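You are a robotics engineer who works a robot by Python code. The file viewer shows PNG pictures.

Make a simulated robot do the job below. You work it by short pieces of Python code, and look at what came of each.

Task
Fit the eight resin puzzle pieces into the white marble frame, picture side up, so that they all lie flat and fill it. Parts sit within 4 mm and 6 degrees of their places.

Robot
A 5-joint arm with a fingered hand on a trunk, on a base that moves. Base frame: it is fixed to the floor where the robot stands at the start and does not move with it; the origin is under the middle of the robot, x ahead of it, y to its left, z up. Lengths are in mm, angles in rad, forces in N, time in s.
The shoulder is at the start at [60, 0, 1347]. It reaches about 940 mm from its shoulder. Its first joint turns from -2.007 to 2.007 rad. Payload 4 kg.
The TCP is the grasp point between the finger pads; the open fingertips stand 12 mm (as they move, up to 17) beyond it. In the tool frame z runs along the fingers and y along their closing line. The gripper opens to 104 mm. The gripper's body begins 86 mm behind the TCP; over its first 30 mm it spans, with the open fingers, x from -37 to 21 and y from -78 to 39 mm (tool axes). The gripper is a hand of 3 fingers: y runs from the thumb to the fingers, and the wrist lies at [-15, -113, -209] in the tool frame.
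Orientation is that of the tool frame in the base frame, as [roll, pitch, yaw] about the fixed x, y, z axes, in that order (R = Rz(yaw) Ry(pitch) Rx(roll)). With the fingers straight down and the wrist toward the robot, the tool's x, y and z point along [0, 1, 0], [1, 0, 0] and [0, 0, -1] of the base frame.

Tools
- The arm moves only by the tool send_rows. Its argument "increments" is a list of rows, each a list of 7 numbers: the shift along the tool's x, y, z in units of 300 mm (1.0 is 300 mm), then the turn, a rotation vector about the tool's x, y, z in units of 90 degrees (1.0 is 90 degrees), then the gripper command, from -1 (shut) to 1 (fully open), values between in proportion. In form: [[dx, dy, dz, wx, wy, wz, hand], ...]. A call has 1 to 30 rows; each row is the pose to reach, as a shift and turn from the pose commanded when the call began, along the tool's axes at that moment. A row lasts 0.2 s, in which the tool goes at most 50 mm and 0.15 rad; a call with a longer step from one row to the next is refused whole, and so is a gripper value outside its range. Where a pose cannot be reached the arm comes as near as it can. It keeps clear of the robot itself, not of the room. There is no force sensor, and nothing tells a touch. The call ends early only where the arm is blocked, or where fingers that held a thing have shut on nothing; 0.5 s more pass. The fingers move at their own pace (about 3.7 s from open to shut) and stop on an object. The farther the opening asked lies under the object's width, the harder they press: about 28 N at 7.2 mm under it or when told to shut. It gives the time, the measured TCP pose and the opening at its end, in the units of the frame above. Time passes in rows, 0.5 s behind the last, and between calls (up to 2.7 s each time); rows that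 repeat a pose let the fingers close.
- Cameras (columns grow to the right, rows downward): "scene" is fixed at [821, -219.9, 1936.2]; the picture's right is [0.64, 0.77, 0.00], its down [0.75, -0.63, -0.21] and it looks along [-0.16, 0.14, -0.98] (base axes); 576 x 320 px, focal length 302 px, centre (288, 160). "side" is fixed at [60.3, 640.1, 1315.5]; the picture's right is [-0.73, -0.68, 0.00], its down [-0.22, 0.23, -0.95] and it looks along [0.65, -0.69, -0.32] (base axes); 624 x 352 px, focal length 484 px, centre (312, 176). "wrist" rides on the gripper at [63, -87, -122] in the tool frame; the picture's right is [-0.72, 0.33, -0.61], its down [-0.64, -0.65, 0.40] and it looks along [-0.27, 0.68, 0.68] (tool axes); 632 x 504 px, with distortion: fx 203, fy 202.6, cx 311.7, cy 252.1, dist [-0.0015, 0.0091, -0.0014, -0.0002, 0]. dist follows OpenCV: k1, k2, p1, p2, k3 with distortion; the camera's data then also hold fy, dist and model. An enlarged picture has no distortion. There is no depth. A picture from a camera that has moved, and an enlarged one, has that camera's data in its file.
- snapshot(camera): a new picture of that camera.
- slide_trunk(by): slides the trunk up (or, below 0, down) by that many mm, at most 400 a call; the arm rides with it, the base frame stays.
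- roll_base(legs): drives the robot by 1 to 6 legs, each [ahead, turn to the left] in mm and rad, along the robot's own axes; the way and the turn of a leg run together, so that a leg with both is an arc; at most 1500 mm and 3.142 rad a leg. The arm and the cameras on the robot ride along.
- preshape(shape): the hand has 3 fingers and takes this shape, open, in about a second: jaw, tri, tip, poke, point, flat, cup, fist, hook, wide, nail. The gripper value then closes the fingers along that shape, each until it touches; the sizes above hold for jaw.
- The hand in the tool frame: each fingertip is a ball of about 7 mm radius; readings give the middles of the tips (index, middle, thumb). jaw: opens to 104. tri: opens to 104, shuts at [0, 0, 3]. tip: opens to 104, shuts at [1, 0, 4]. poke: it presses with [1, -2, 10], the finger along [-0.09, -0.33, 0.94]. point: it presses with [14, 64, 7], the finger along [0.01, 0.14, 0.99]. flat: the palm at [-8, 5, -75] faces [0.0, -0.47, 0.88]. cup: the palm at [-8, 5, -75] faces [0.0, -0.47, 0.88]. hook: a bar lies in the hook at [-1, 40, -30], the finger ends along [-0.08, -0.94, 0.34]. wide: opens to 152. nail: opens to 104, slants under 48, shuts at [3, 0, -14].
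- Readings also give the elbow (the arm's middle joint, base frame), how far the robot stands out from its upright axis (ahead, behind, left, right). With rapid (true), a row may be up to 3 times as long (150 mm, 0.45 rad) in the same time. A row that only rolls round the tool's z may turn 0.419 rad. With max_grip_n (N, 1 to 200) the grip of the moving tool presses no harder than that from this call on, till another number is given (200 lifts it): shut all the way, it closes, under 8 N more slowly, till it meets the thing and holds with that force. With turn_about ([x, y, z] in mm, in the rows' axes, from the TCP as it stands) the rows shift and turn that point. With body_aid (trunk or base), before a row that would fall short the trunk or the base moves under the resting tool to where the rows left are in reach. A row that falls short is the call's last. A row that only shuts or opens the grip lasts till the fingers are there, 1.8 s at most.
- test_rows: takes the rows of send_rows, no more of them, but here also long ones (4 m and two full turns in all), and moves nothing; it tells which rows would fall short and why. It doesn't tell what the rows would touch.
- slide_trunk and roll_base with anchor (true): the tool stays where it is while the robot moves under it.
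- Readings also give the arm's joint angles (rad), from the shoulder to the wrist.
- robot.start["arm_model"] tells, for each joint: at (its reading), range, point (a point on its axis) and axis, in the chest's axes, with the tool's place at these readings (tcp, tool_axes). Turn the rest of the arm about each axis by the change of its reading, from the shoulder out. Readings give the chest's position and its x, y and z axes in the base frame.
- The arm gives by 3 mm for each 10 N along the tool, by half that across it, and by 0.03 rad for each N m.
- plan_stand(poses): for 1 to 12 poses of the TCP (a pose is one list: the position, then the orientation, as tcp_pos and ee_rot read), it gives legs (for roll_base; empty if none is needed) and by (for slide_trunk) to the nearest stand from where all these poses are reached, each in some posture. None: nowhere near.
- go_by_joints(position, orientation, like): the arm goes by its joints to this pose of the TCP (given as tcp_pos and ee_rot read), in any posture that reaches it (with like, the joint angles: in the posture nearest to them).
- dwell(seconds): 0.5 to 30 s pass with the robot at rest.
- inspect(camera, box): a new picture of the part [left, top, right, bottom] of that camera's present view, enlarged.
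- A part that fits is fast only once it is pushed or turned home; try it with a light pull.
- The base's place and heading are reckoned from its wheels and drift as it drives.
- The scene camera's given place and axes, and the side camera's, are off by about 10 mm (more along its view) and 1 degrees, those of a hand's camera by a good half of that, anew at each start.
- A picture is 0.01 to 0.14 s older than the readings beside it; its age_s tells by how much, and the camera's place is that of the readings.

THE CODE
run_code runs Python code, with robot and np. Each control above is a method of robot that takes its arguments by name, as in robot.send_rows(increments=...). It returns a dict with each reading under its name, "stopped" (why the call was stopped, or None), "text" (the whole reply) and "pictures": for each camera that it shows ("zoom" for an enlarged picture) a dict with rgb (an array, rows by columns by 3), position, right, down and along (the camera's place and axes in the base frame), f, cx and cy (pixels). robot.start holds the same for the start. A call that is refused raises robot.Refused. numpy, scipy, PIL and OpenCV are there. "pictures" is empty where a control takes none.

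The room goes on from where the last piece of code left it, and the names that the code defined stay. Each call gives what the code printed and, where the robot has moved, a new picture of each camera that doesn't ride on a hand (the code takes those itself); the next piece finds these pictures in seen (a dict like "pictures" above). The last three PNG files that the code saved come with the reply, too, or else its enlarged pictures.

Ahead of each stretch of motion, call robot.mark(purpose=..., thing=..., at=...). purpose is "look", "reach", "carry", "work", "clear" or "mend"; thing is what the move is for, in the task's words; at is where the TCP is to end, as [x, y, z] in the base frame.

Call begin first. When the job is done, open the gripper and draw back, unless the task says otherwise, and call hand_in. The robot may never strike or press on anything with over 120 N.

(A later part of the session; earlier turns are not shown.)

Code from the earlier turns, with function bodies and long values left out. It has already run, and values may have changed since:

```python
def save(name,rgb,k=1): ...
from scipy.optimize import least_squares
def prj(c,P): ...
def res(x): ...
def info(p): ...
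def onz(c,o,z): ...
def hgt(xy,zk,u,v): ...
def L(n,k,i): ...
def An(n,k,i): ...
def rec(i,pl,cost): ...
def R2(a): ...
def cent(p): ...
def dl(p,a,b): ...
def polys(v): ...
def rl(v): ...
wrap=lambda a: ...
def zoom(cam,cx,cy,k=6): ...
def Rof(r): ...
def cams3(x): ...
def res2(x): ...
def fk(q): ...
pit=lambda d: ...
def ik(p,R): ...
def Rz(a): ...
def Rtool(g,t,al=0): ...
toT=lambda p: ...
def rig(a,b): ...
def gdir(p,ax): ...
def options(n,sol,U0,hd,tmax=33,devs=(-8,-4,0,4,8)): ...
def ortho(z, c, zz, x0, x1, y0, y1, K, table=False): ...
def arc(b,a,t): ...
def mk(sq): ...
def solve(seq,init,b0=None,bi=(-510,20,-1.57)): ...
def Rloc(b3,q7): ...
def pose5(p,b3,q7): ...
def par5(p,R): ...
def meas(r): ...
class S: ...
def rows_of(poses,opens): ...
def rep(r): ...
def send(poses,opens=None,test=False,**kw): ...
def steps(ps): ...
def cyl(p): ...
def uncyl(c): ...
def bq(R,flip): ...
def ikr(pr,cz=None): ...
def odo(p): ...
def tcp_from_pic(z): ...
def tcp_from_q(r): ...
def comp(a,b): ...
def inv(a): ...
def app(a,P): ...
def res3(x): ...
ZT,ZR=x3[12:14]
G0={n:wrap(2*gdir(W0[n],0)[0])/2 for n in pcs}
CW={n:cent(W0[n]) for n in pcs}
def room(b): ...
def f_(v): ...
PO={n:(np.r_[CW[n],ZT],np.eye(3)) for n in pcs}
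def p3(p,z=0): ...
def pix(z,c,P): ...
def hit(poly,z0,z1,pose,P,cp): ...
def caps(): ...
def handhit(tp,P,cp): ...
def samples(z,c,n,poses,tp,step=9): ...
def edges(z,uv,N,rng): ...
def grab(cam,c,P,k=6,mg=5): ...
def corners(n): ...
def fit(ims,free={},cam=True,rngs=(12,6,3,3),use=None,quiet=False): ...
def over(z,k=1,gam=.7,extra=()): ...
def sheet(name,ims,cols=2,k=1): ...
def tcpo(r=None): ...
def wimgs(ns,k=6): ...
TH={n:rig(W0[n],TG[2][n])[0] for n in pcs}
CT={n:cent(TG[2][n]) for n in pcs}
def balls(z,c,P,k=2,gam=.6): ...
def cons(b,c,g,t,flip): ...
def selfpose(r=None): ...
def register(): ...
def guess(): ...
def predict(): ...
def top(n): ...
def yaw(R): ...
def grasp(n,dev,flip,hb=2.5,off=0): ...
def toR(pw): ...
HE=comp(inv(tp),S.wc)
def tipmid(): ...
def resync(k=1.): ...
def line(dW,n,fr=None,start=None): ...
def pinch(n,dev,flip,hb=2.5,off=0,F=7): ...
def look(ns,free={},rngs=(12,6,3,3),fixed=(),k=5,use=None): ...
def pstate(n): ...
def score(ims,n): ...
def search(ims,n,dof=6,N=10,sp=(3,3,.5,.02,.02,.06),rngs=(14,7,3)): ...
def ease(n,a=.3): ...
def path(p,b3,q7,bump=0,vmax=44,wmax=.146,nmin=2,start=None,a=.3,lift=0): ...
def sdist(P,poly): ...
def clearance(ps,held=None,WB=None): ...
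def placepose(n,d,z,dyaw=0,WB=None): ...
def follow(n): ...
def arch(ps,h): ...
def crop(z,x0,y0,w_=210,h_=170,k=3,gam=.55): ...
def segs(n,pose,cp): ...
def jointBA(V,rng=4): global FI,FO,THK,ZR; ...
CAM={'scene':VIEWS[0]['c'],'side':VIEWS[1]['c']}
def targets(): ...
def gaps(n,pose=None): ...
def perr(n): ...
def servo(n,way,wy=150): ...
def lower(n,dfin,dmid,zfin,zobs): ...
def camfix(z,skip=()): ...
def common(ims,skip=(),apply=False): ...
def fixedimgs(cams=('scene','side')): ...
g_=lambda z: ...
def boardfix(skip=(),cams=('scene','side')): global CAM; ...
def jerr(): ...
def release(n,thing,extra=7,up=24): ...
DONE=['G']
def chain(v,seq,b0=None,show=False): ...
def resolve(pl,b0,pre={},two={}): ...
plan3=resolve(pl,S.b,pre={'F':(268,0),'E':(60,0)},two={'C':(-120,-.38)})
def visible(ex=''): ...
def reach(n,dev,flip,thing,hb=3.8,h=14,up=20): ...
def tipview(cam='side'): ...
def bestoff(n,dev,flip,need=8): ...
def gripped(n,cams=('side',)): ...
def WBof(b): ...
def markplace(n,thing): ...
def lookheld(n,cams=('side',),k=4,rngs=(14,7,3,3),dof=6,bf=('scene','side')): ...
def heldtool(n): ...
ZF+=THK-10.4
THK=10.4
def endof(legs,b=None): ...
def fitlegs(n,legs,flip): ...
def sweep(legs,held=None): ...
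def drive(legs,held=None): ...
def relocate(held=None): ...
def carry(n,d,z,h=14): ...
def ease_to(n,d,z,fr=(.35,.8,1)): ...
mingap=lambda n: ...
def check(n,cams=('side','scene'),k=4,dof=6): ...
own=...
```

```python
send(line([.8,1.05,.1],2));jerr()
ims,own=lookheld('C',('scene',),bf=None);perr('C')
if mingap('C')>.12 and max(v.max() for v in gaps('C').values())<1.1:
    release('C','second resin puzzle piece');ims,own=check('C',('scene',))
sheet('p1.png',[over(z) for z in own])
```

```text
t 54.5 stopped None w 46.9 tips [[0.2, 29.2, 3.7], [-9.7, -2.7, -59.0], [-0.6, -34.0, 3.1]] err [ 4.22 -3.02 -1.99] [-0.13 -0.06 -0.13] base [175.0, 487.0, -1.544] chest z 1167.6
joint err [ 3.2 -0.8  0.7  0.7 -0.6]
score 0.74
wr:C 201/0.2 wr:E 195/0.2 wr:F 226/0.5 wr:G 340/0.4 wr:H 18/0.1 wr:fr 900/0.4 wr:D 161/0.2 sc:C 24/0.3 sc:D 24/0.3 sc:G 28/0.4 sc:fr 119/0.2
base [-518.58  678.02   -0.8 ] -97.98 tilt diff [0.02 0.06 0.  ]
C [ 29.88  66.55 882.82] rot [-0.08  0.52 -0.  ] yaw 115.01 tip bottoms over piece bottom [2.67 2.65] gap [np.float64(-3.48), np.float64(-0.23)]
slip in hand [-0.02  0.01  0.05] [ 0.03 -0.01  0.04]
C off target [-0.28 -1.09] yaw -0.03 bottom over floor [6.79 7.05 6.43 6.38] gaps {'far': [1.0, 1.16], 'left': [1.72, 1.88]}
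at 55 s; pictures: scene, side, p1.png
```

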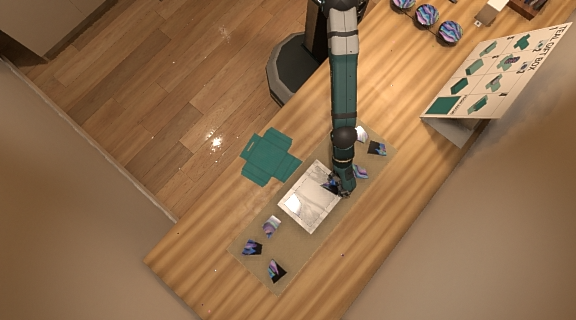

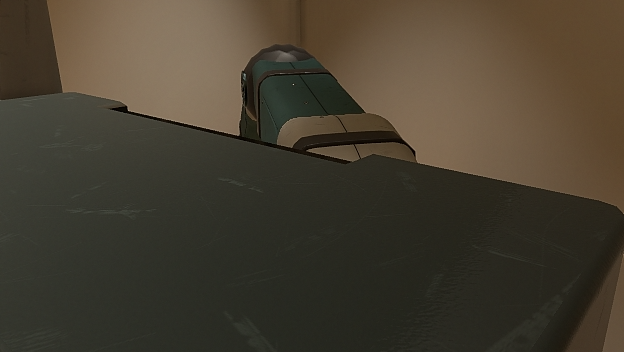

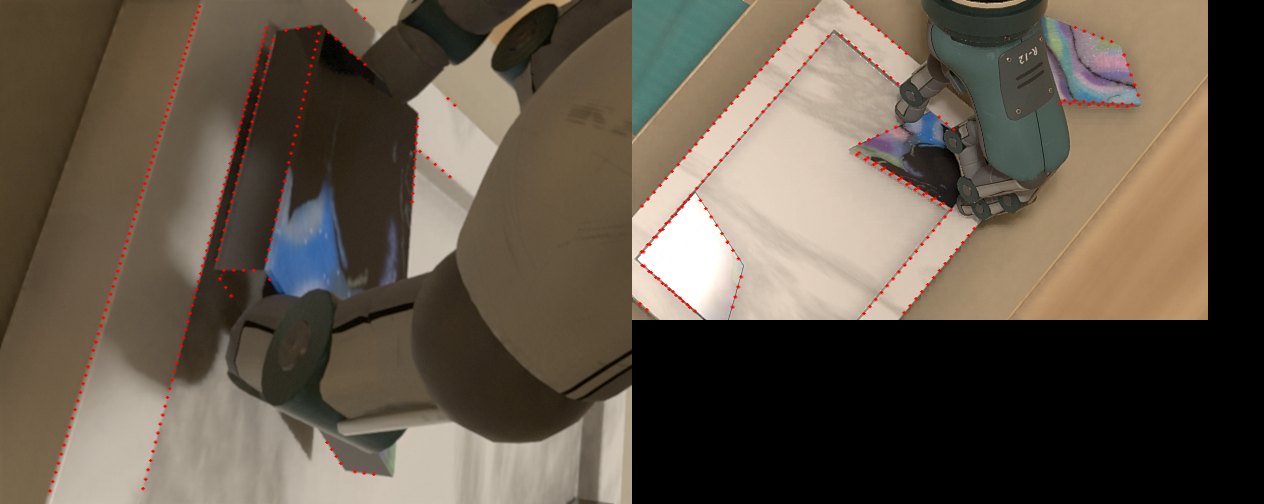

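```python
q0=None
for r_,c_ in S.log[-7:]:
    q=np.array(r_['joint angles']);qc=ikr(c_,1167.6)[0]
    if q0 is None:q0=qc
    print(r_['t'],'cmd',((qc-q0)*1000)[[0,1,3,5,6]].round(1),'read',((q-q0)*1000)[[0,1,3,5,6]].round(1),r_['joint angles'],r_['tcp_pos'],r_['ee_rot'],r_['elbow'])
for r_,c_ in S.log[7:13]:
    q=np.array(r_['joint angles']);qc=ikr(c_,1167.3)[0]
    print(r_['t'],'cmd',(qc*1000)[[0,1,3,5,6]].round(1),r_['joint angles'])
print(S.last['text'])
```

```text
50.3 cmd [0. 0. 0. 0. 0.] read [ 2.9 -0.   4.  -6.9 -0.5] [-0.946, 1.223, 0.0, 0.915, 0.0, 0.271, -0.597] [817.8, -18.3, 888.6] [-3.133, 0.384, 1.443] [447.6, 238.1, 1247.9]
51.2 cmd [ -2.4  16.4 -23.5   8.2   1.2] read [ -0.1  13.  -12.   -3.9   1.5] [-0.949, 1.236, 0.0, 0.899, 0.0, 0.274, -0.595] [818.7, -18.5, 884.5] [-3.136, 0.384, 1.444] [451.5, 239.4, 1243.8]
51.8 cmd [ -2.7  22.6 -34.4  16.3   2.5] read [ -0.1  20.  -30.   15.1   3.5] [-0.949, 1.243, 0.0, 0.881, 0.0, 0.293, -0.593] [819.2, -18.4, 884.2] [-3.13, 0.378, 1.446] [450.3, 236.9, 1240.3]
52.3 cmd [ -2.4  25.1 -38.9  18.3   2.4] read [ -0.1  23.  -33.   15.1   3.5] [-0.949, 1.246, 0.0, 0.878, 0.0, 0.293, -0.593] [820.6, -18.2, 883.7] [-3.13, 0.378, 1.446] [452.5, 239.8, 1239.7]
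52.8 cmd [ -1.7  25.4 -39.5  18.6   2.3] read [ -0.1  23.  -33.   15.1   3.5] [-0.949, 1.246, 0.0, 0.878, 0.0, 0.293, -0.593] [820.6, -18.6, 884.1] [-3.128, 0.38, 1.447] [452.2, 240.0, 1241.6]
53.6 cmd [ -0.6  25.3 -39.5  18.8   2.2] read [  0.9  23.  -35.   15.1   1.5] [-0.948, 1.246, 0.0, 0.876, 0.0, 0.293, -0.595] [819.2, -21.3, 883.2] [-3.128, 0.38, 1.445] [452.2, 240.0, 1241.6]
54.5 cmd [ -2.3  24.4 -38.   18.2   2.1] read [  0.9  23.  -37.   19.1   1.5] [-0.948, 1.246, 0.0, 0.874, 0.0, 0.297, -0.595] [819.7, -21.1, 883.7] [-3.127, 0.382, 1.445] [452.2, 240.0, 1241.6]
25.4 cmd [-965.2 1004.7 1343.2 1498.3 2721.6] [-0.963, 1.005, 0.0, 1.342, 0.0, 1.497, 2.719]
26.7 cmd [-963.9 1010.6 1368.2 1468.1 2730.1] [-0.967, 1.014, 0.0, 1.358, 0.0, 1.48, 2.733]
27.3 cmd [-965.5 1008.5 1367.1 1471.2 2730. ] [-0.967, 1.012, 0.0, 1.36, 0.0, 1.482, 2.733]
28.0 cmd [-965.5 1005.4 1368.2 1473.3 2729.9] [-0.965, 1.009, 0.0, 1.361, 0.0, 1.48, 2.731]
28.9 cmd [-963.7 1002.9 1375.4 1465.  2732.1] [-0.962, 1.004, 0.0, 1.374, 0.0, 1.466, 2.728]
30.9 cmd [-963.7  954.6 1389.8 1499.  2732. ] [-0.963, 0.953, 0.0, 1.389, 0.0, 1.499, 2.73]
t: 54.5
tcp_pos: [819.7, -21.1, 883.7]
ee_rot: [-3.127, 0.382, 1.445]
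gripper_width: 46.9
shape: tip
fingertips: [[0.2, 29.2, 3.7], [-9.7, -2.7, -59.0], [-0.6, -34.0, 3.1]]
joint angles: [-0.948, 1.246, 0.0, 0.874, 0.0, 0.297, -0.595]
elbow: [452.2, 240.0, 1241.6]
joints allow a turn about the tool's z of: [0.0, 0.0]
trunk travel left (down, up): [-680.0, 310.0]
robot x, y, heading: [175.0, 487.0, -1.544]
stands out: [540.0, 286.0, 687.0, 326.0]
chest position: [174.1, 483.8, 1167.6]
chest axes: [[0.0281, -0.9996, 0.0], [0.9996, 0.0281, -0.0003], [0.0003, 0.0, 1.0]]
at 55 s; pictures: none, as the robot has not moved
```

```python
def wait(s_): rep(robot.dwell(seconds=s_));jerr()
wait(1.0)
ims,own=lookheld('C',('scene',),bf=None);perr('C')
sheet('p1.png',[over(z) for z in own],2,.4)
```

```text
t 55.5 stopped None w 46.9 tips [[0.2, 29.2, 3.7], [-9.7, -2.7, -59.0], [-0.6, -34.0, 3.1]] err [ 3.21 -3.4   0.01] [-0.08 -0.07 -0.1 ] base [175.0, 487.0, -1.544] chest z 1167.6
joint err [ 3.2 -2.8  6.7 -3.3 -0.6]
score 0.74
wr:C 201/0.2 wr:E 194/0.2 wr:F 220/0.5 wr:G 338/0.4 wr:H 18/0.1 wr:fr 902/0.4 wr:D 162/0.2 sc:C 22/0.2 sc:D 24/0.2 sc:G 28/0.4 sc:fr 117/0.2
base [-518.49  678.08   -0.5 ] -97.96 tilt diff [ 0.03  0.07 -0.  ]
C [ 29.63  67.35 882.52] rot [-0.08  0.52 -0.  ] yaw 115.04 tip bottoms over piece bottom [2.66 2.63] gap [np.float64(-3.47), np.float64(-0.25)]
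slip in hand [ 0.01 -0.01 -0.02] [ 0.   -0.   -0.01]
C off target [-0.54 -0.3 ] yaw -0.01 bottom over floor [6.49 6.75 6.12 6.08] gaps {'far': [1.25, 1.43], 'left': [0.93, 1.07]}
at 56 s; pictures: scene, side, p1.png
```

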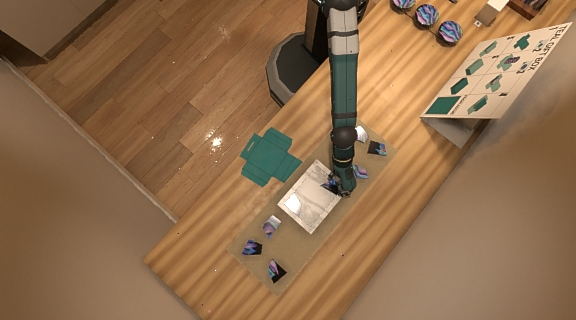

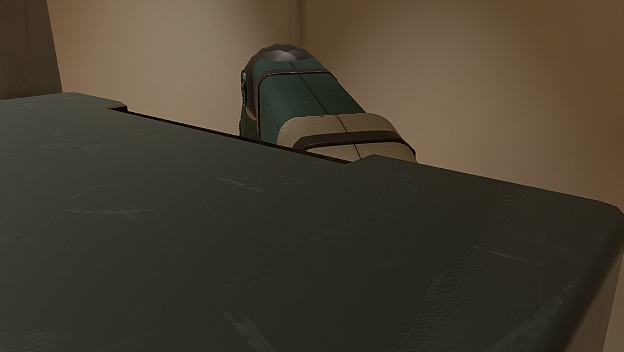

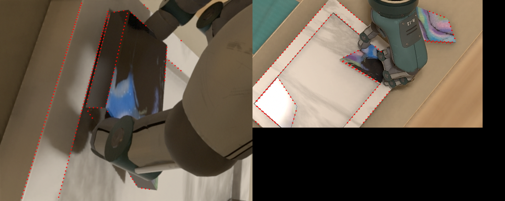

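```python
send(line([1.15,.7,-1.4],0,[np.array(a) for a in[(0,0,.8),(.3,.3,1),(1,1,1)]]));jerr()
ims,own=lookheld('C',('scene',),bf=None);perr('C')
hb_=(top('C')[:,2]-THK).max()
if (mingap('C')>.15 or hb_<ZR-.3) and max(v.max() for v in gaps('C').values())<1.1:
    release('C','second resin puzzle piece');ims,own=check('C',('scene',))
sheet('p1.png',[over(z) for z in own])
```

```text
t 56.3 stopped None w 46.7 tips [[0.2, 29.2, 3.7], [-9.7, -2.7, -59.0], [-0.6, -34.0, 3.1]] err [ 3.11 -2.51 -0.09] [ 0.03 -0.08 -0.16] base [175.0, 487.0, -1.544] chest z 1167.6
joint err [ 3.8 -3.2  5.3 -3.5  1.5]
score 0.67
wr:C 198/0.2 wr:E 194/0.2 wr:F 224/0.4 wr:G 350/0.4 wr:H 24/0.2 wr:fr 911/0.4 wr:D 161/0.2 sc:C 22/0.3 sc:D 24/0.3 sc:G 28/0.4 sc:fr 120/0.4
base [-519.44  677.98   -1.02] -97.92 tilt diff [-0.01 -0.06 -0.  ]
C [ 30.32  67.57 881.59] rot [-0.25  0.13  0.  ] yaw 114.94 tip bottoms over piece bottom [2.52 2.66] gap [np.float64(-3.35), np.float64(-0.36)]
slip in hand [-0.05 -0.12 -0.04] [-0.1  -0.07  0.16]
C off target [ 0.15 -0.07] yaw -0.11 bottom over floor [5.38 5.65 5.44 5.28] gaps {'far': [0.51, 0.63], 'left': [0.71, 0.93]}
t 58.6 stopped None w 61.5 tips [[0.0, 37.0, 4.6], [-8.8, -4.3, -46.8], [0.0, -38.6, 3.4]] err [ 2.78 -3.7  -1.19] [ 0.    0.1  -0.13] base [175.0, 487.0, -1.544] chest z 1167.6
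scores [0.77 0.77 0.77 0.77 0.77 0.77 0.71 0.61]
wr:C 78/0.1 sc:C 35/0.2
wr:C 211/0.2 wr:E 166/0.3 wr:F 206/0.6 wr:G 309/0.4 wr:fr 905/0.3 wr:D 153/0.2 sc:C 35/0.3 sc:D 19/0.2 sc:G 36/0.3 sc:fr 125/0.2
base [-519.19  678.1    -0.19] -97.87 tilt diff [0.02 0.08 0.  ]
C off target [-0.34  0.19] yaw -1.2 bottom over floor [ 0.04  0.06 -0.14 -0.1 ] gaps {'far': [1.28, 0.71], 'left': [0.1, 1.18]}
at 59 s; pictures: scene, side, p1.png
```

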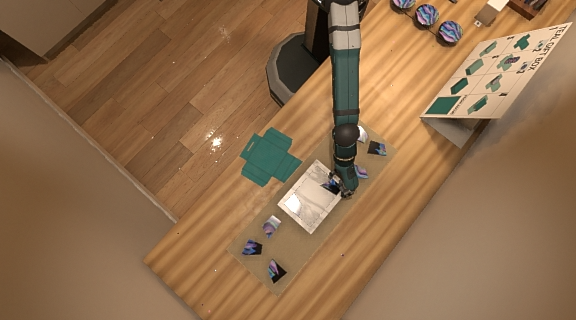

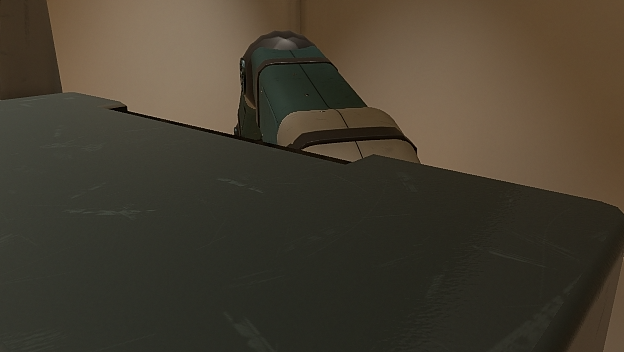

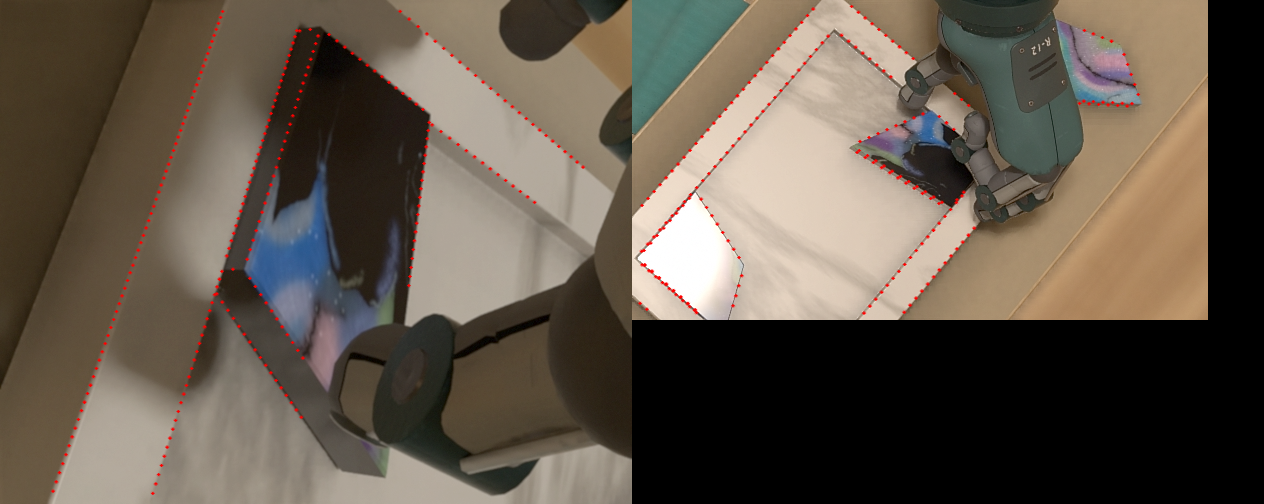

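```python
def settle(n):
    PO[n]=(np.r_[PO[n][0][:2],ZF+THK],Rz(yaw(PO[n][1])))
    if n not in DONE:DONE.append(n)
settle('C')
nominal=lambda n,d=(0,0):(np.r_[CT[n]+d,ZF+THK],Rz(TH[n]))
print(gaps('E',nominal('E')));perr('G')
plan4=resolve(plan3[1:],S.b,pre={'F':(259,0),'E':(135,-.12)})
save('p1.png',np.zeros((8,8,3)))
```

```text
{'near': array([0.75, 0.68]), 'left': array([0.66, 0.67]), 'C': array([-0.39,  0.85])}
G off target [0.3  0.06] yaw -0.26 bottom over floor [0. 0. 0. 0.] gaps {'near': [0.95, 0.99], 'right': [0.94, 0.47]}
2050.150373211765 15
E 0 0 pre 1 148 -6 pick at [-548.  532. -105.] [  1. 404. 270.] leg 729 39 place at [-488. -181.  -66.] [292. 113.  31.] tau 30 dev 10
D 0 0 pre 0 0 0 pick at [-488. -181.  -66.] [123. 282.   1.] leg -198 -25 place at [-528.   12.  -91.] [285. 120.  23.] tau -5 dev -1
H 0 0 pre 0 0 0 pick at [-528.   12.  -91.] [160. 245. 168.] leg -183 3 place at [-530.  196.  -88.] [228. 177. 135.] tau -18 dev -2
B 0 1 pre 0 0 0 pick at [-530.  196.  -88.] [187. 218.   3.] leg 117 1 place at [-523.   78.  -86.] [  1. 404. 131.] tau -15 dev -2
F 0 0 pre 1 255 -4 pick at [-516. -177.  -91.] [324.  81.  83.] leg -644 1 place at [-517.  467.  -89.] [112. 293. 267.] tau -21 dev -3
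A 0 1 pre 0 0 0 pick at [-517.  467.  -89.] [278. 127. 143.] leg 230 -4 place at [-522.  236.  -93.] [ 27. 378. 158.] tau -10 dev 1
at 59 s; pictures: p1.png
```

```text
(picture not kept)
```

```python
robot.mark(purpose='reach',thing='third resin puzzle piece',at=[float(a) for a in app(inv(S.WO),np.r_[CW['E'],ZT+5])])
drive([[float(a) for a in plan4[0]['pre']]]);relocate()
ims=look(visible(),rngs=(8,4,3),k=4)
plan4=resolve(plan4,S.b,pre={'F':(259,0)},two={'E':(360,.3)}) if 0 else plan4
for d_ in(4,7,10):
    gp,wd,g,t=grasp('E',np.radians(d_),0,5.5);print(ikr(comp(inv(S.WB),gp))[0],cons(S.b,gp[0][:2],g,t,0)[1])
save('p1.png',np.zeros((8,8,3)))
```

```text
room 11.0 hand clear 21 tcp [[20.0, 33.0], [-22.0, -50.0], [-67.0, -132.0], [-67.0, -132.0]]
t 60.2 stopped None w 61.5 tips [[0.0, 37.0, 4.6], [-8.8, -4.3, -46.8], [0.0, -38.6, 3.4]] err [-0.99  3.74 -2.79] [ 0.    0.1  -0.07] base [165.6, 331.7, -1.665] chest z 1167.1
odometry vs plan [-5.51 -5.97 -0.05]
relocate [3.5 3.5 3.5 3.5 3.5 3.5 3.5 3.5 1.6 1. ] [5.71 3.59 1.61]
base [-547.75  531.13    0.69] -104.9 tilt diff [ 0.19  0.31 -0.  ]
wr:E 130/0.3 wr:G 285/0.5 wr:fr 563/0.3 wr:H 17/0.4 wr:C 90/1.1 wr:F 11/0.6
base [-549.68  529.01    0.25] -104.69 tilt diff [-0.03  0.15  0.  ]
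grasp E tau 37.6 width 62.8 index [36.4 16.2 27.8 25.1] thumb [41.   7.8 15.1 23.3]
[-0.89  1.38  0.    0.82  0.    0.06  0.91] [ 18.63 386.37 270.61]
grasp E tau 33.3 width 63.2 index [37.1 19.2 29.8 23.1] thumb [40.8  4.8 17.2 21.1]
[-0.89  1.4   0.    0.74  0.    0.17  0.83] [ 11.06 393.94 270.37]
grasp E tau 29.4 width 63.8 index [37.8 22.2 31.9 21. ] thumb [40.6  1.8 19.4 19. ]
[-0.89  1.43  0.    0.65  0.    0.26  0.75] [  3.93 401.07 270.06]
at 60 s; pictures: scene, side, p1.png
```

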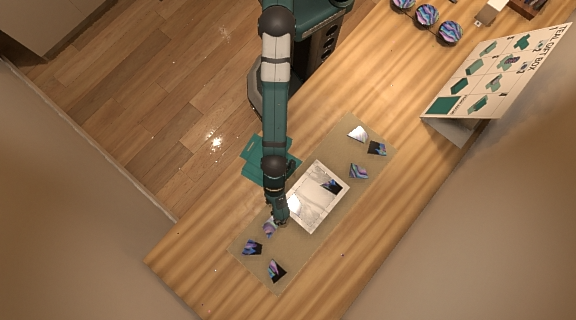

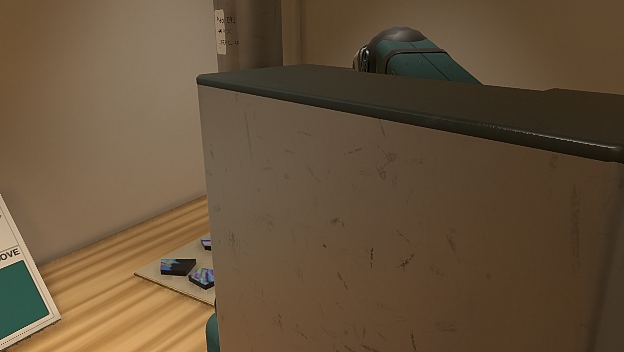

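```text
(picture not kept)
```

```python
resync(.7)
dev=np.radians(7.5);ims=reach('E',dev,0,'third resin puzzle piece',hb=6,h=12,up=22)
sheet('p1.png',[over(wimgs('E',4)[0]),tipview('scene')])
```

```text
grasp E tau 32.6 width 63.3 index [37.2 19.7 30.1 22.8] thumb [40.7  4.3 17.6 20.8]
15 [39 41 43 44 45 45 44 42 39 36 31 27 21 19 16] [-0.89  1.35  0.    0.77  0.    0.19  0.82]
t 63.7 stopped None w 77.4 tips [[1.0, 45.1, 3.8], [-8.8, -4.3, -46.8], [0.6, -46.8, 3.6]] err [-3.79  4.76 -0.26] [-0.04 -0.09  0.18] base [165.6, 331.9, -1.665] chest z 1167.6
wr:G 380/1.2 wr:fr 270/0.5 wr:E 92/0.3 wr:F 62/0.2 wr:H 106/0.6
base [-550.95  527.11    0.52] -104.49 tilt diff [ 0.04 -0.3  -0.  ]
at 64 s; pictures: scene, side, p1.png
```

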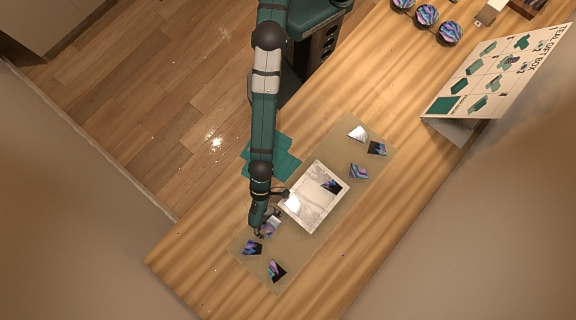

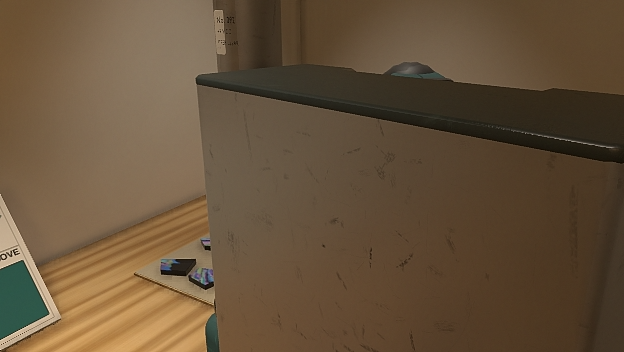

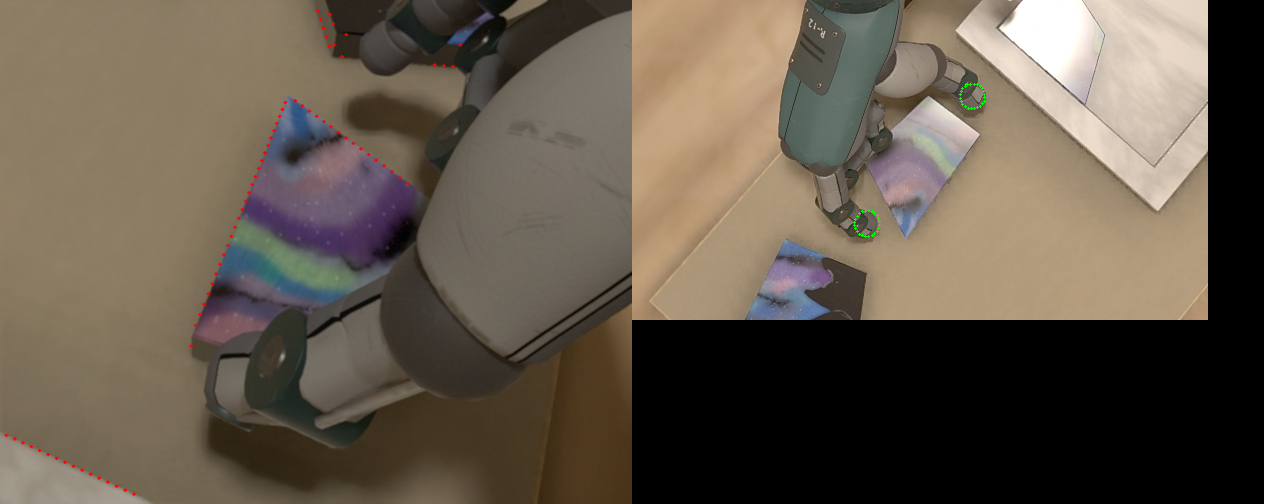

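```python
fit(ims+[grab('scene',CAM['scene'],corners('G'))],{'G':3},rngs=(6,3,2));register();perr('G')
pinch('E',dev,0,6.0)
def gripped(n,cams=('side','scene')):
    predict()
    if len(cams)>1:boardfix(n,cams)
    ims=wimgs(visible(n),4);fit(ims,use=[m for m in PO if m!=n],quiet=True)
    own=wimgs([n],6)+[grab(c,CAM[c],corners(n)) for c in cams]
    if len(cams)==1:print('pic shift',camfix(own[1],n))
    search(own,n,3,N=6,sp=(1.5,1.5,0,0,0,.03),rngs=(10,5,3));pstate(n)
    fit(ims+own,{n:6},rngs=(3,2));register();pstate(n);return own
own=gripped('E',('scene',));print(CW['E'])
sheet('p1.png',[over(z) for z in own])
```

```text
wr:G 344/0.9 wr:fr 227/0.2 wr:E 92/0.1 wr:F 59/0.1 wr:H 97/0.4 sc:C 38/0.3 sc:E 33/0.8 sc:G 39/0.5 sc:fr 140/0.4
base [-550.47  527.26    0.25] -104.52 tilt diff [ 0.   -0.35  0.  ]
G off target [ 0.46 -0.22] yaw -0.59 bottom over floor [0. 0. 0. 0.] gaps {'near': [1.3, 1.03], 'right': [0.81, -0.04]}
grasp E tau 32.7 width 63.3 index [37.2 19.7 30.1 22.8] thumb [40.7  4.3 17.6 20.8]
move [ -1.19   0.38 -20.98] rot [ 0.07  0.1  -0.24]
t 66.2 stopped None w 59.5 tips [[0.2, 36.5, 3.8], [-8.8, -4.7, -51.3], [-0.3, -36.6, 3.4]] err [-4.13  6.06 -0.48] [-0.04 -0.09  0.23] base [165.6, 331.9, -1.665] chest z 1167.6
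pic shift [0.12 0.15]
scores [0.77 0.77 0.77 0.54 0.53 0.18]
wr:E 59/0.2 sc:E 36/0.9
E [ -44.63 -177.87  860.16] rot [ 0.  0. -0.] yaw 0.46 tip bottoms over piece bottom [7.52 6.26] gap [np.float64(-3.39), np.float64(-0.98)]
wr:G 365/0.6 wr:fr 148/0.1 wr:E 105/0.1 wr:F 72/0.4 wr:H 95/0.3 sc:E 35/0.3 sc:F 34/0.4 sc:G 26/0.5 sc:fr 67/0.5
base [-550.59  528.03    0.02] -104.52 tilt diff [ 0.09 -0.14 -0.  ]
E [ -45.13 -176.66  862.4 ] rot [ 0.95  0.09 -0.  ] yaw 0.66 tip bottoms over piece bottom [5.84 3.37] gap [np.float64(-2.38), np.float64(-2.25)]
[ -44.73 -175.99]
at 66 s; pictures: scene, side, p1.png
```

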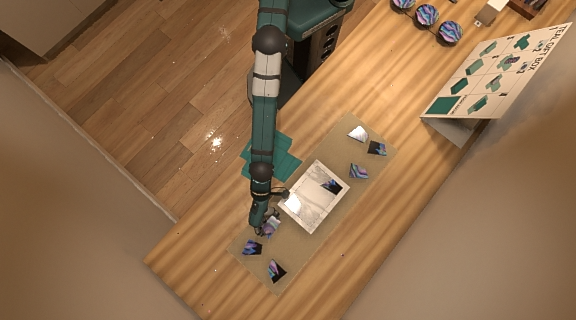

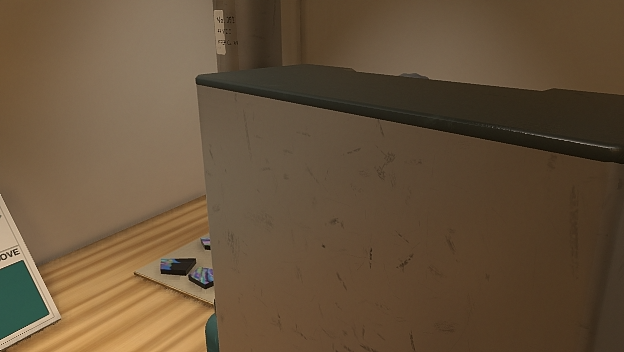

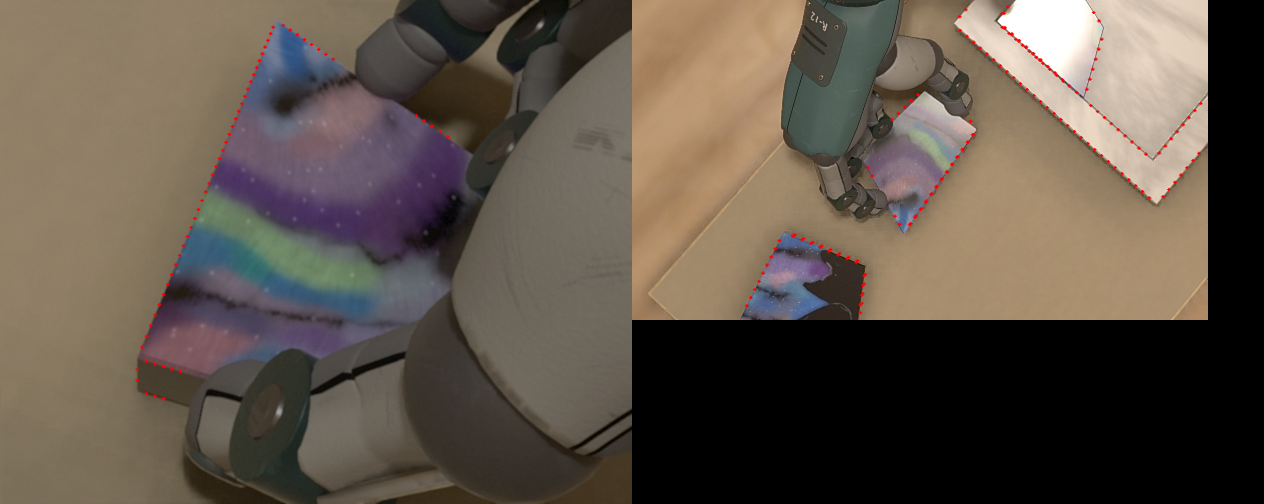

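```python
markplace('E','third resin puzzle piece');ref=own[0]
send(line([0,0,42],4))
ims,own=lookheld('E',('scene',),bf=None)
sheet('p1.png',[over(z) for z in own])
```

```text
t 67.2 stopped stopped in row 4: the held thing left the tool; the commanded pose is now the measured one w 34.7 tips [[-0.2, 24.6, 5.2], [-8.8, -3.1, -48.8], [-0.6, -25.0, 2.2]] err [-4.74  4.   -5.38] [-0.03 -0.08  0.23] base [165.6, 331.9, -1.665] chest z 1167.6
t: 67.2
tcp_pos: [778.8, -277.2, 902.7]
ee_rot: [3.14, -0.568, 0.178]
gripper_width: 34.7
shape: tip
fingertips: [[-0.2, 24.6, 5.2], [-8.8, -3.1, -48.8], [-0.6, -25.0, 2.2]]
joint angles: [-0.887, 1.3, 0.0, 0.813, 0.0, 0.194, 0.812]
elbow: [407.6, 38.9, 1222.4]
joints allow a turn about the tool's z of: [0.0, 0.0]
trunk travel left (down, up): [-680.0, 310.0]
robot x, y, heading: [165.6, 331.9, -1.665]
stands out: [611.0, 286.0, 682.0, 326.0]
chest position: [170.6, 332.9, 1167.6]
chest axes: [[-0.0908, -0.9959, 0.0001], [0.9959, -0.0908, -0.0002], [0.0002, 0.0001, 1.0]]
stopped in row 4: the held thing left the tool; the commanded pose is now the measured one
Traceback (most recent call last):
  File "code70", line 2, in <module>
    send(line([0,0,42],4))
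    ~~~~^^^^^^^^^^^^^^^^^^
  File "code17", line 29, in send
    if r['stopped']: print(r['text']);raise RuntimeError('stopped')
                                      ^^^^^^^^^^^^^^^^^^^^^^^^^^^^^
RuntimeError: stopped
at 67 s; pictures: scene, side
```

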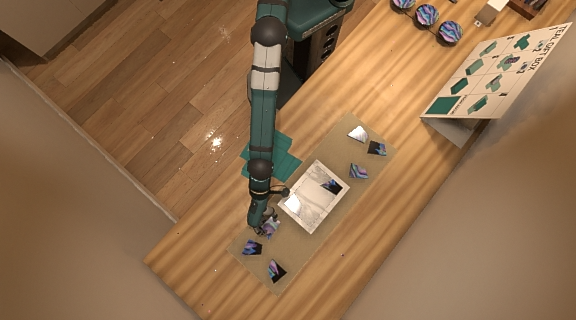

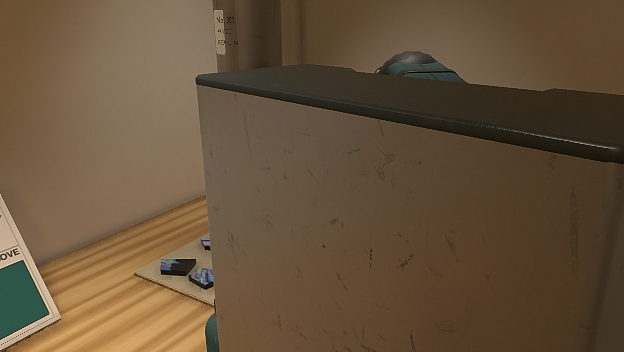

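```python
sp=selfpose();S.cmd=pose5(sp[0],*par5(*sp)[:2])
PO['E']=(np.r_[PO['E'][0][:2],ZT],Rz(yaw(PO['E'][1])))
predict()
def scenefix(skip=()):
    """turn of the board about its middle, from the scene camera alone"""
    global CAM
    ims=fixedimgs(('scene',))+[grab('scene',CAM['scene'],corners('fr'))];v=np.zeros(3);tp=comp(S.wc,inv(HE));mv=lambda v:(np.r_[v[:2],0],Rz(v[2]*.001))
    for rg in(6,3,2):
        po={n:(comp(mv(v),PO[n]) if n not in skip else PO[n]) for n in PO};M=[]
        for z in ims:
            for n in po:
                if n in skip or n in DONE:continue
                sm=samples(z,CAM['scene'],n,po,tp)
                if sm is None:continue
                q,w_=edges(z,sm[1],sm[2],rg);M.append((z,app(PO[n],sm[0]),q,sm[2],w_*sm[3]))
        v=least_squares(lambda v:np.concatenate([np.sum((pix(z,CAM['scene'],app(mv(v),P))-q)*N,1)*w_ for z,P,q,N,w_ in M]),v,loss='cauchy',f_scale=rg/4).x
    print('board',v);CAM={k:comp(inv(mv(v)),c) for k,c in CAM.items()}
scenefix('E')
ims=wimgs(visible('E'),4);fit(ims,use=[m for m in PO if m not in 'EG'],rngs=(20,10,5,3))
own=wimgs('E',5)+[grab('scene',CAM['scene'],corners('E'))];search(own,'E',3,N=8);fit(ims+own,{'E':3,'G':3},rngs=(4,3,2));register();print(PO['E'][0],np.degrees(yaw(PO['E'][1])));perr('G')
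sheet('p1.png',[over(z) for z in own+wimgs('G',4)+[grab('scene',CAM['scene'],corners('G'))]])
```

```text
board [ 0.09 -0.01 -0.14]
wr:fr 343/0.3 wr:F 53/0.3 wr:H 113/0.4
scores [0.57 0.57 0.57 0.57 0.57 0.32 0.28 0.28]
wr:E 54/0.1 sc:E 27/0.5
wr:E 88/0.1 wr:G 350/0.8 wr:fr 348/0.2 wr:F 52/0.2 wr:H 96/0.3 sc:E 27/0.5 sc:F 35/0.1 sc:G 27/0.6 sc:fr 69/0.6
base [-551.84  527.13   -0.62] -104.45 tilt diff [ 0.11 -0.24 -0.  ]
[ -44.77 -175.1   860.16] 1.2370968940489397
G off target [ 0.15 -0.14] yaw -0.56 bottom over floor [0. 0. 0. 0.] gaps {'near': [0.96, 0.73], 'right': [0.88, 0.06]}
at 68 s; pictures: p1.png
```

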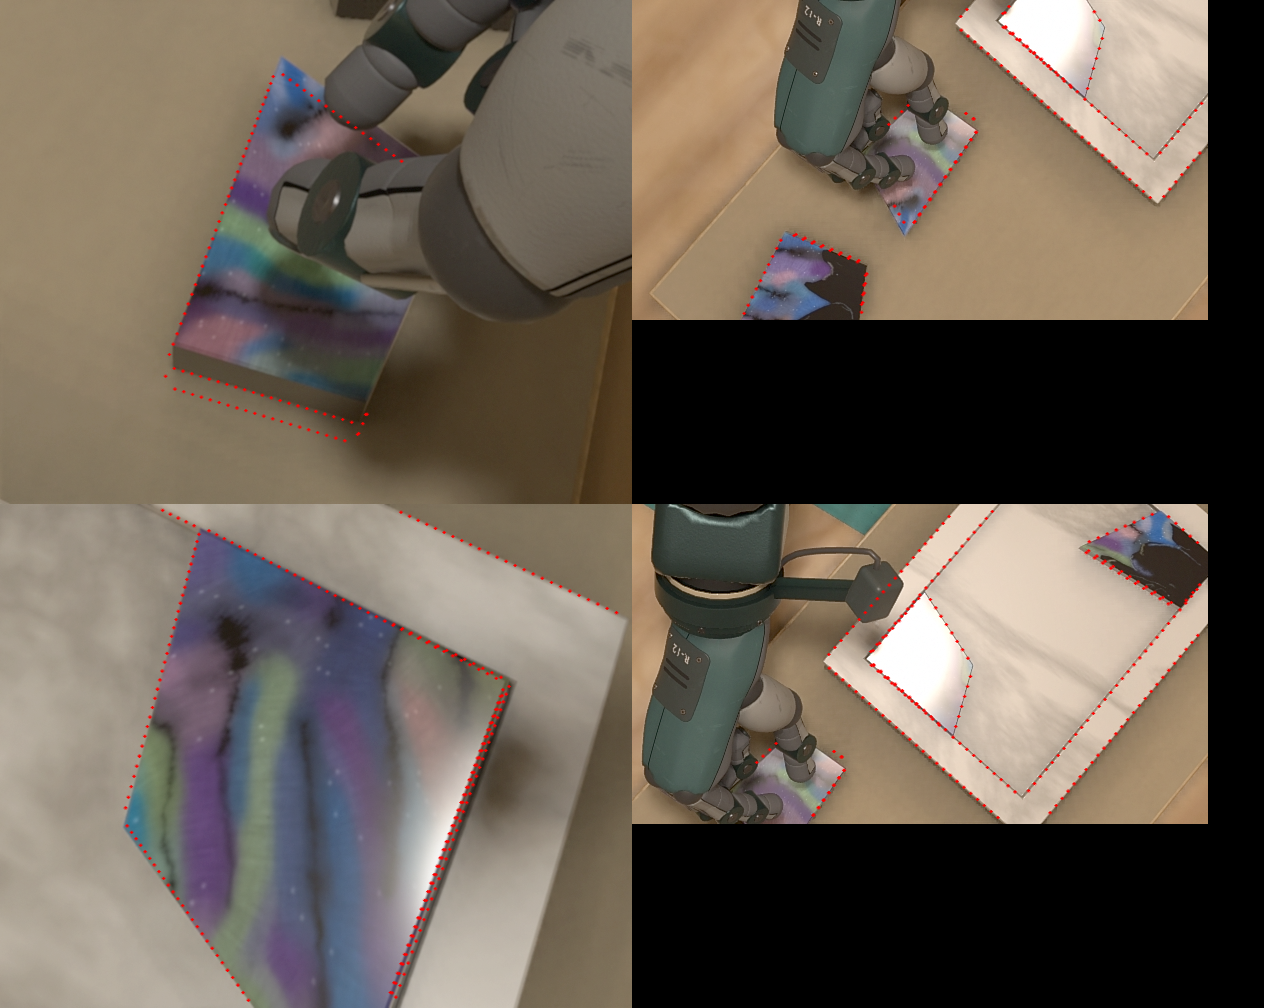

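```python
PO['E']=(PO['E'][0]+[0,-4,0],PO['E'][1])
search(own,'E',3,N=8,sp=(1.5,1.5,0,0,0,.03));fit(ims+own,{'E':3,'G':3},rngs=(4,3,2));register();print(PO['E'][0],np.degrees(yaw(PO['E'][1])));perr('G')
sheet('p1.png',[over(z) for z in own],2,.7)
print(np.array(S.last['tcp_pos']),tcp_from_pic(own[0])[0])
```

```text
scores [0.75 0.75 0.75 0.75 0.75 0.75 0.75 0.33]
wr:E 78/0.2 sc:E 35/0.5
wr:G 352/0.8 wr:fr 348/0.2 wr:E 116/0.2 wr:F 52/0.2 wr:H 96/0.3 sc:E 35/0.6 sc:F 35/0.1 sc:G 27/0.6 sc:fr 69/0.6
base [-551.89  527.09   -0.66] -104.45 tilt diff [ 0.11 -0.25  0.  ]
[ -44.32 -179.11  860.16] 1.2086137069637912
G off target [ 0.14 -0.15] yaw -0.55 bottom over floor [0. 0. 0. 0.] gaps {'near': [0.95, 0.73], 'right': [0.87, 0.06]}
[ 778.8 -277.2  902.7] [ 780.   -279.02  901.41]
at 68 s; pictures: p1.png
```

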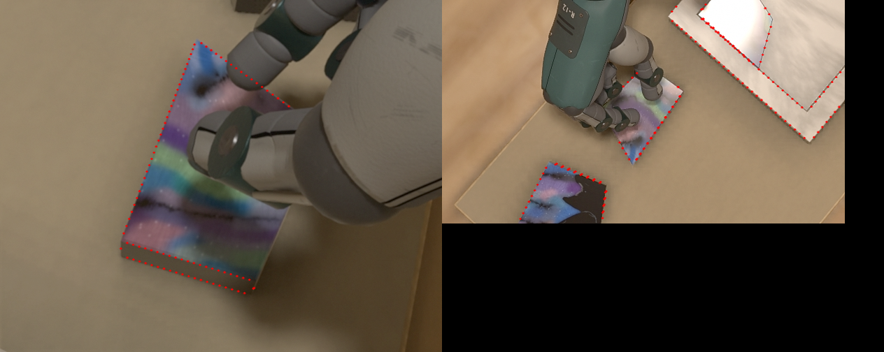

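```python
dev=np.radians(6);gp,wd,g,t=grasp('E',dev,0,3.7);p,b3,q7,e=toR(gp)
robot.mark(purpose='mend',thing='third resin puzzle piece',at=odo(p))
ps=path(p+[0,0,17],b3,q7,nmin=10);send(ps,[wd+14]*len(ps))
predict();ims=look(visible('G'),use=[m for m in PO if m!='G'],rngs=(20,10,5,3),k=4)
assert S.last['gripper_width']>wd+9
pinch('E',dev,0,3.7)
own=gripped('E',('scene',))
sheet('p1.png',[over(z) for z in own],2,.7)
```

```text
grasp E tau 33.1 width 63.1 index [36.8 18.2 29.1 23.8] thumb [40.8  5.8 16.5 21.8]
t 71.5 stopped None w 77.7 tips [[-0.5, 44.2, 4.5], [-9.5, -4.0, -47.2], [-0.3, -46.9, 2.8]] err [-5.3   4.5  -1.16] [-0.28  0.16  0.28] base [165.6, 331.9, -1.665] chest z 1167.6
wr:fr 185/0.2 wr:E 100/0.1 wr:F 74/0.3 wr:H 96/0.4
base [-551.73  526.85   -0.6 ] -104.48 tilt diff [ 0.05 -0.34 -0.  ]
grasp E tau 33.1 width 63.1 index [36.8 18.2 29.1 23.8] thumb [40.8  5.8 16.5 21.8]
move [  0.4   -1.11 -16.28] rot [-0.26  0.09 -0.09]
t 74.1 stopped None w 59.6 tips [[0.0, 33.3, 4.6], [-9.3, -3.5, -52.4], [-1.3, -39.7, 2.4]] err [-4.55  4.7  -1.18] [-0.28  0.16  0.3 ] base [165.6, 331.9, -1.665] chest z 1167.6
pic shift [0.1  0.17]
scores [0.82 0.82 0.82 0.82 0.73 0.18]
wr:E 59/0.2 sc:E 36/0.7
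E [ -43.71 -179.57  860.16] rot [ 0.  0. -0.] yaw 1.8 tip bottoms over piece bottom [4.13 4.36] gap [np.float64(-3.92), np.float64(-0.42)]
wr:G 345/0.6 wr:fr 166/0.2 wr:E 102/0.1 wr:F 85/0.7 wr:H 92/0.4 sc:E 36/0.3 sc:F 36/0.3 sc:G 27/0.5 sc:fr 66/0.5
base [-551.48  526.75    0.91] -104.52 tilt diff [-0.02 -0.26 -0.  ]
E [ -44.13 -178.62  861.9 ] rot [ 0.71 -0.11  0.  ] yaw 1.92 tip bottoms over piece bottom [2.79 2.12] gap [np.float64(-3.09), np.float64(-1.43)]
at 74 s; pictures: scene, side, p1.png
```

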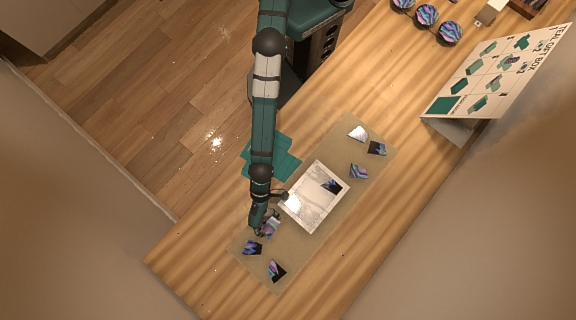

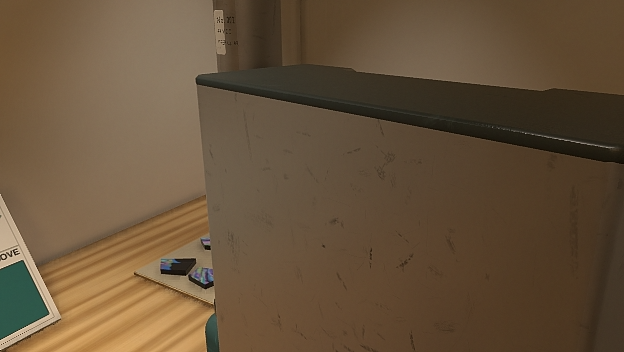

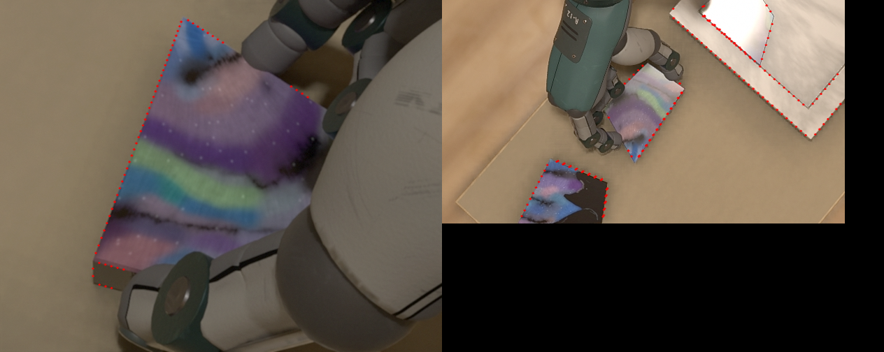

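```python
markplace('E','third resin puzzle piece')
send(line([0,0,42],0,[.06,.2,.42,.68,.9,1]))
ims,own=lookheld('E',('scene',),bf=None)
sheet('p1.png',[over(z) for z in own],2,.7)
```

```text
t 75.8 stopped None w 59.1 tips [[-0.3, 32.9, 3.9], [-8.8, -3.1, -58.4], [-1.3, -39.7, 2.4]] err [-4.19  5.14 -0.08] [-0.27  0.16  0.3 ] base [165.6, 331.9, -1.665] chest z 1167.6
score 0.91
wr:G 316/0.5 wr:fr 329/0.2 wr:E 126/0.1 wr:F 55/0.6 wr:H 102/0.4 sc:E 36/0.4 sc:F 36/0.3 sc:G 27/0.6 sc:fr 65/0.6
base [-551.43  526.68    1.41] -104.51 tilt diff [-0.04 -0.14  0.  ]
E [ -44.43 -178.14  903.18] rot [-0.3 -0.2  0. ] yaw 1.33 tip bottoms over piece bottom [3.87 4.1 ] gap [np.float64(-3.68), np.float64(-1.09)]
slip in hand [-0.62  0.32  1.1 ] [-1.2   0.24 -0.05]
at 76 s; pictures: scene, side, p1.png
```

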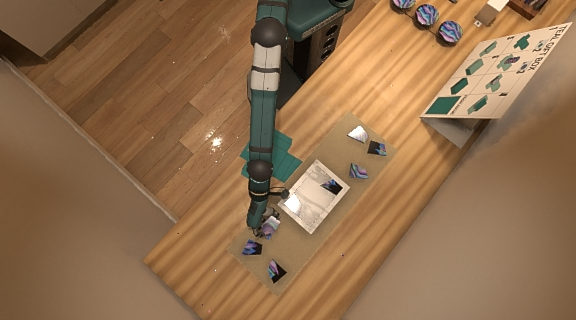

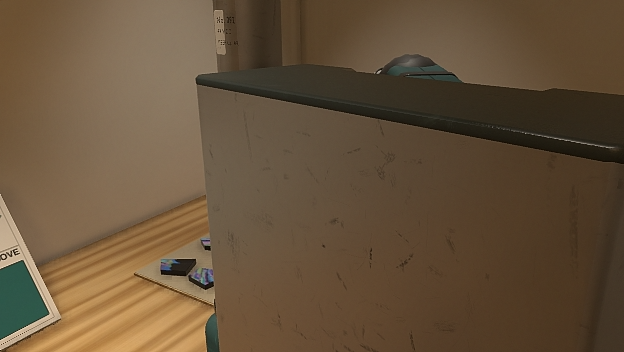

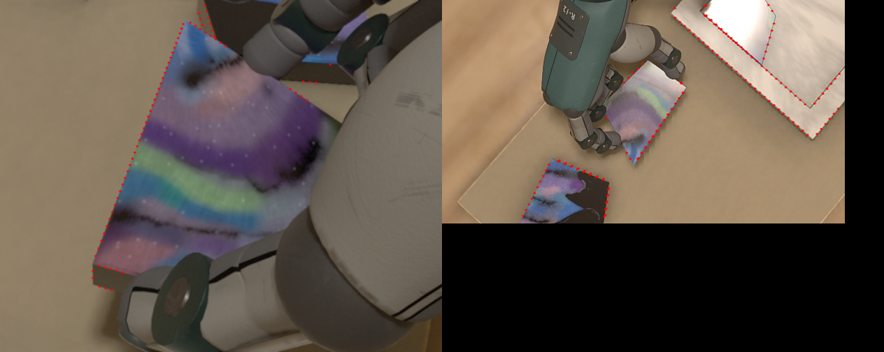

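```python
for tt in(36,38,40):
    legs=fitlegs('E',[[720,np.radians(tt)]],0);b=endof(legs)
    print(room(b).round(),min(room(arc(S.b,legs[0][0]*f,legs[0][1]*f)).min() for f in np.linspace(0,1,20)).round(),cons(b,CW['D'],G0['D'],-.1,0))
```

```text
legs [[724.07807401464, 0.6283185307179586]] end [-508.1  -184.22  -68.52] q [-1.72  0.76  0.    2.12  0.   -0.57  0.83]
[ 21.  17.  31.  54. 102. 372. 329.] 17.0 (np.float64(-0.0003890814298719292), array([102.93, 302.07, -10.73]))
legs [[718.9664446613396, 0.6632251157578453]] end [-496.2  -177.01  -66.52] q [-1.69  0.75  0.    2.18  0.   -0.61  0.83]
[  9.   9.  38.  47.  99. 365. 318.] 9.0 (np.float64(-0.003393543209937011), array([118.63, 286.37,  -1.16]))
legs [[714.3138503657957, 0.6981317007977318]] end [-484.49 -170.01  -64.52] q [-1.65  0.73  0.    2.23  0.   -0.64  0.83]
[ -3.   2.  45.  40.  97. 358. 307.] -3.0 (np.float64(-0.006519758236130713), array([134.05, 270.95,   8.37]))
at 76 s; pictures: none, as the robot has not moved
```

```python
legs=fitlegs('E',[[720,np.radians(38)]],0)
p,b3,q7=placepose('E',np.array([-5.,15]),ZR+36,WB=WBof(endof(legs)))
ps=arch(path(p,b3,q7,vmax=42),8);print(len(ps),clearance(ps,'E'),app(S.WB,p));assert clearance(ps,'E').min()>15
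send(ps,test=True);send(ps)
drive(legs,'E');relocate('E')
ims,own=lookheld('E',('side','scene'));perr('E')
sheet('p1.png',[over(z) for z in own],3,.66)
```

```text
legs [[718.9664446613396, 0.6632251157578453]] end [-496.2  -177.01  -66.52] q [-1.69  0.75  0.    2.18  0.   -0.61  0.83]
place: tilt, yaw left over [1.35 0.86 0.1 ] q [-1.71  0.65  0.    2.2   0.   -0.53  0.86]
25 [44 45 29 26 23 24 26 32 28 30 31 36 48 49 50 50 50 60 60 60 60 59 59 58 57] [-25.85 445.3  921.72]
25 every row is in reach
fingertips at the last pose, as now bent (base frame): [[730.0, 322.0, 916.0], [677.0, 306.0, 964.0], [669.0, 363.0, 918.0]]
t 81.1 stopped None w 58.0 tips [[-0.2, 33.9, 4.6], [-8.8, -3.1, -58.4], [-1.3, -39.7, 2.4]] err [-4.49  2.85 -1.01] [-0.2   0.29  0.01] base [165.6, 331.9, -1.665] chest z 1167.6
room 9.0 hand clear 34 tcp [[-46.0, 374.0], [-59.0, 227.0], [-32.0, 82.0], [-32.0, 82.0]]
t 85.4 stopped None w 58.3 tips [[-0.2, 33.9, 4.6], [-8.8, -3.1, -58.4], [1.0, -39.9, 2.7]] err [ 0.51  1.34 -1.11] [-0.37  0.19 -0.09] base [320.2, -332.9, -1.032] chest z 1166.8
odometry vs plan [-7.9  22.8  -1.73]
relocate [3.2 2.4 2.4 2.4 2.4 2.3 2.3 2.  2.  2. ] [-34.07   3.02 -17.61]
base [-533.2  -132.98   -3.97] -71.3 tilt diff [-0.81 -6.61  0.  ]
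board shift mm, turn mrad [ 0.   -0.    0.01 -0.2   0.54 -0.08] 0.13
board since start [ 0.14 -0.03  0.02] [-0.02  0.16 -7.41]
score 0.6
wr:fr 39/0.8 wr:C 4/1.5 wr:D 56/1.2 wr:E 170/0.3 wr:A 134/0.5 wr:B 92/0.5 si:C 30/0.2 si:D 16/0.1 si:E 11/0.4 si:G 33/0.2 si:fr 154/0.2 sc:A 3/0.2 sc:B 15/0.1 sc:C 28/0.2 sc:D 50/0.2 sc:E 18/1.0 sc:fr 45/0.1
base [-519.86 -147.1   -12.83] -69.95 tilt diff [ 2.2  -2.11  0.  ]
E [-40.43  87.85 903.67] rot [ 2.69 -0.63 -0.  ] yaw 81.49 tip bottoms over piece bottom [2.83 4.34] gap [np.float64(-3.03), np.float64(-0.87)]
slip in hand [ 0.5   0.2  -0.42] [ 0.09 -1.09  0.22]
E off target [-13.5   18.52] yaw -3.5 bottom over floor [28.24 26.42 26.37 28.84] gaps {'near': [-11.31, -13.71], 'left': [-20.3, -15.82], 'C': [20.95, 18.94]}
at 85 s; pictures: scene, side, p1.png
```

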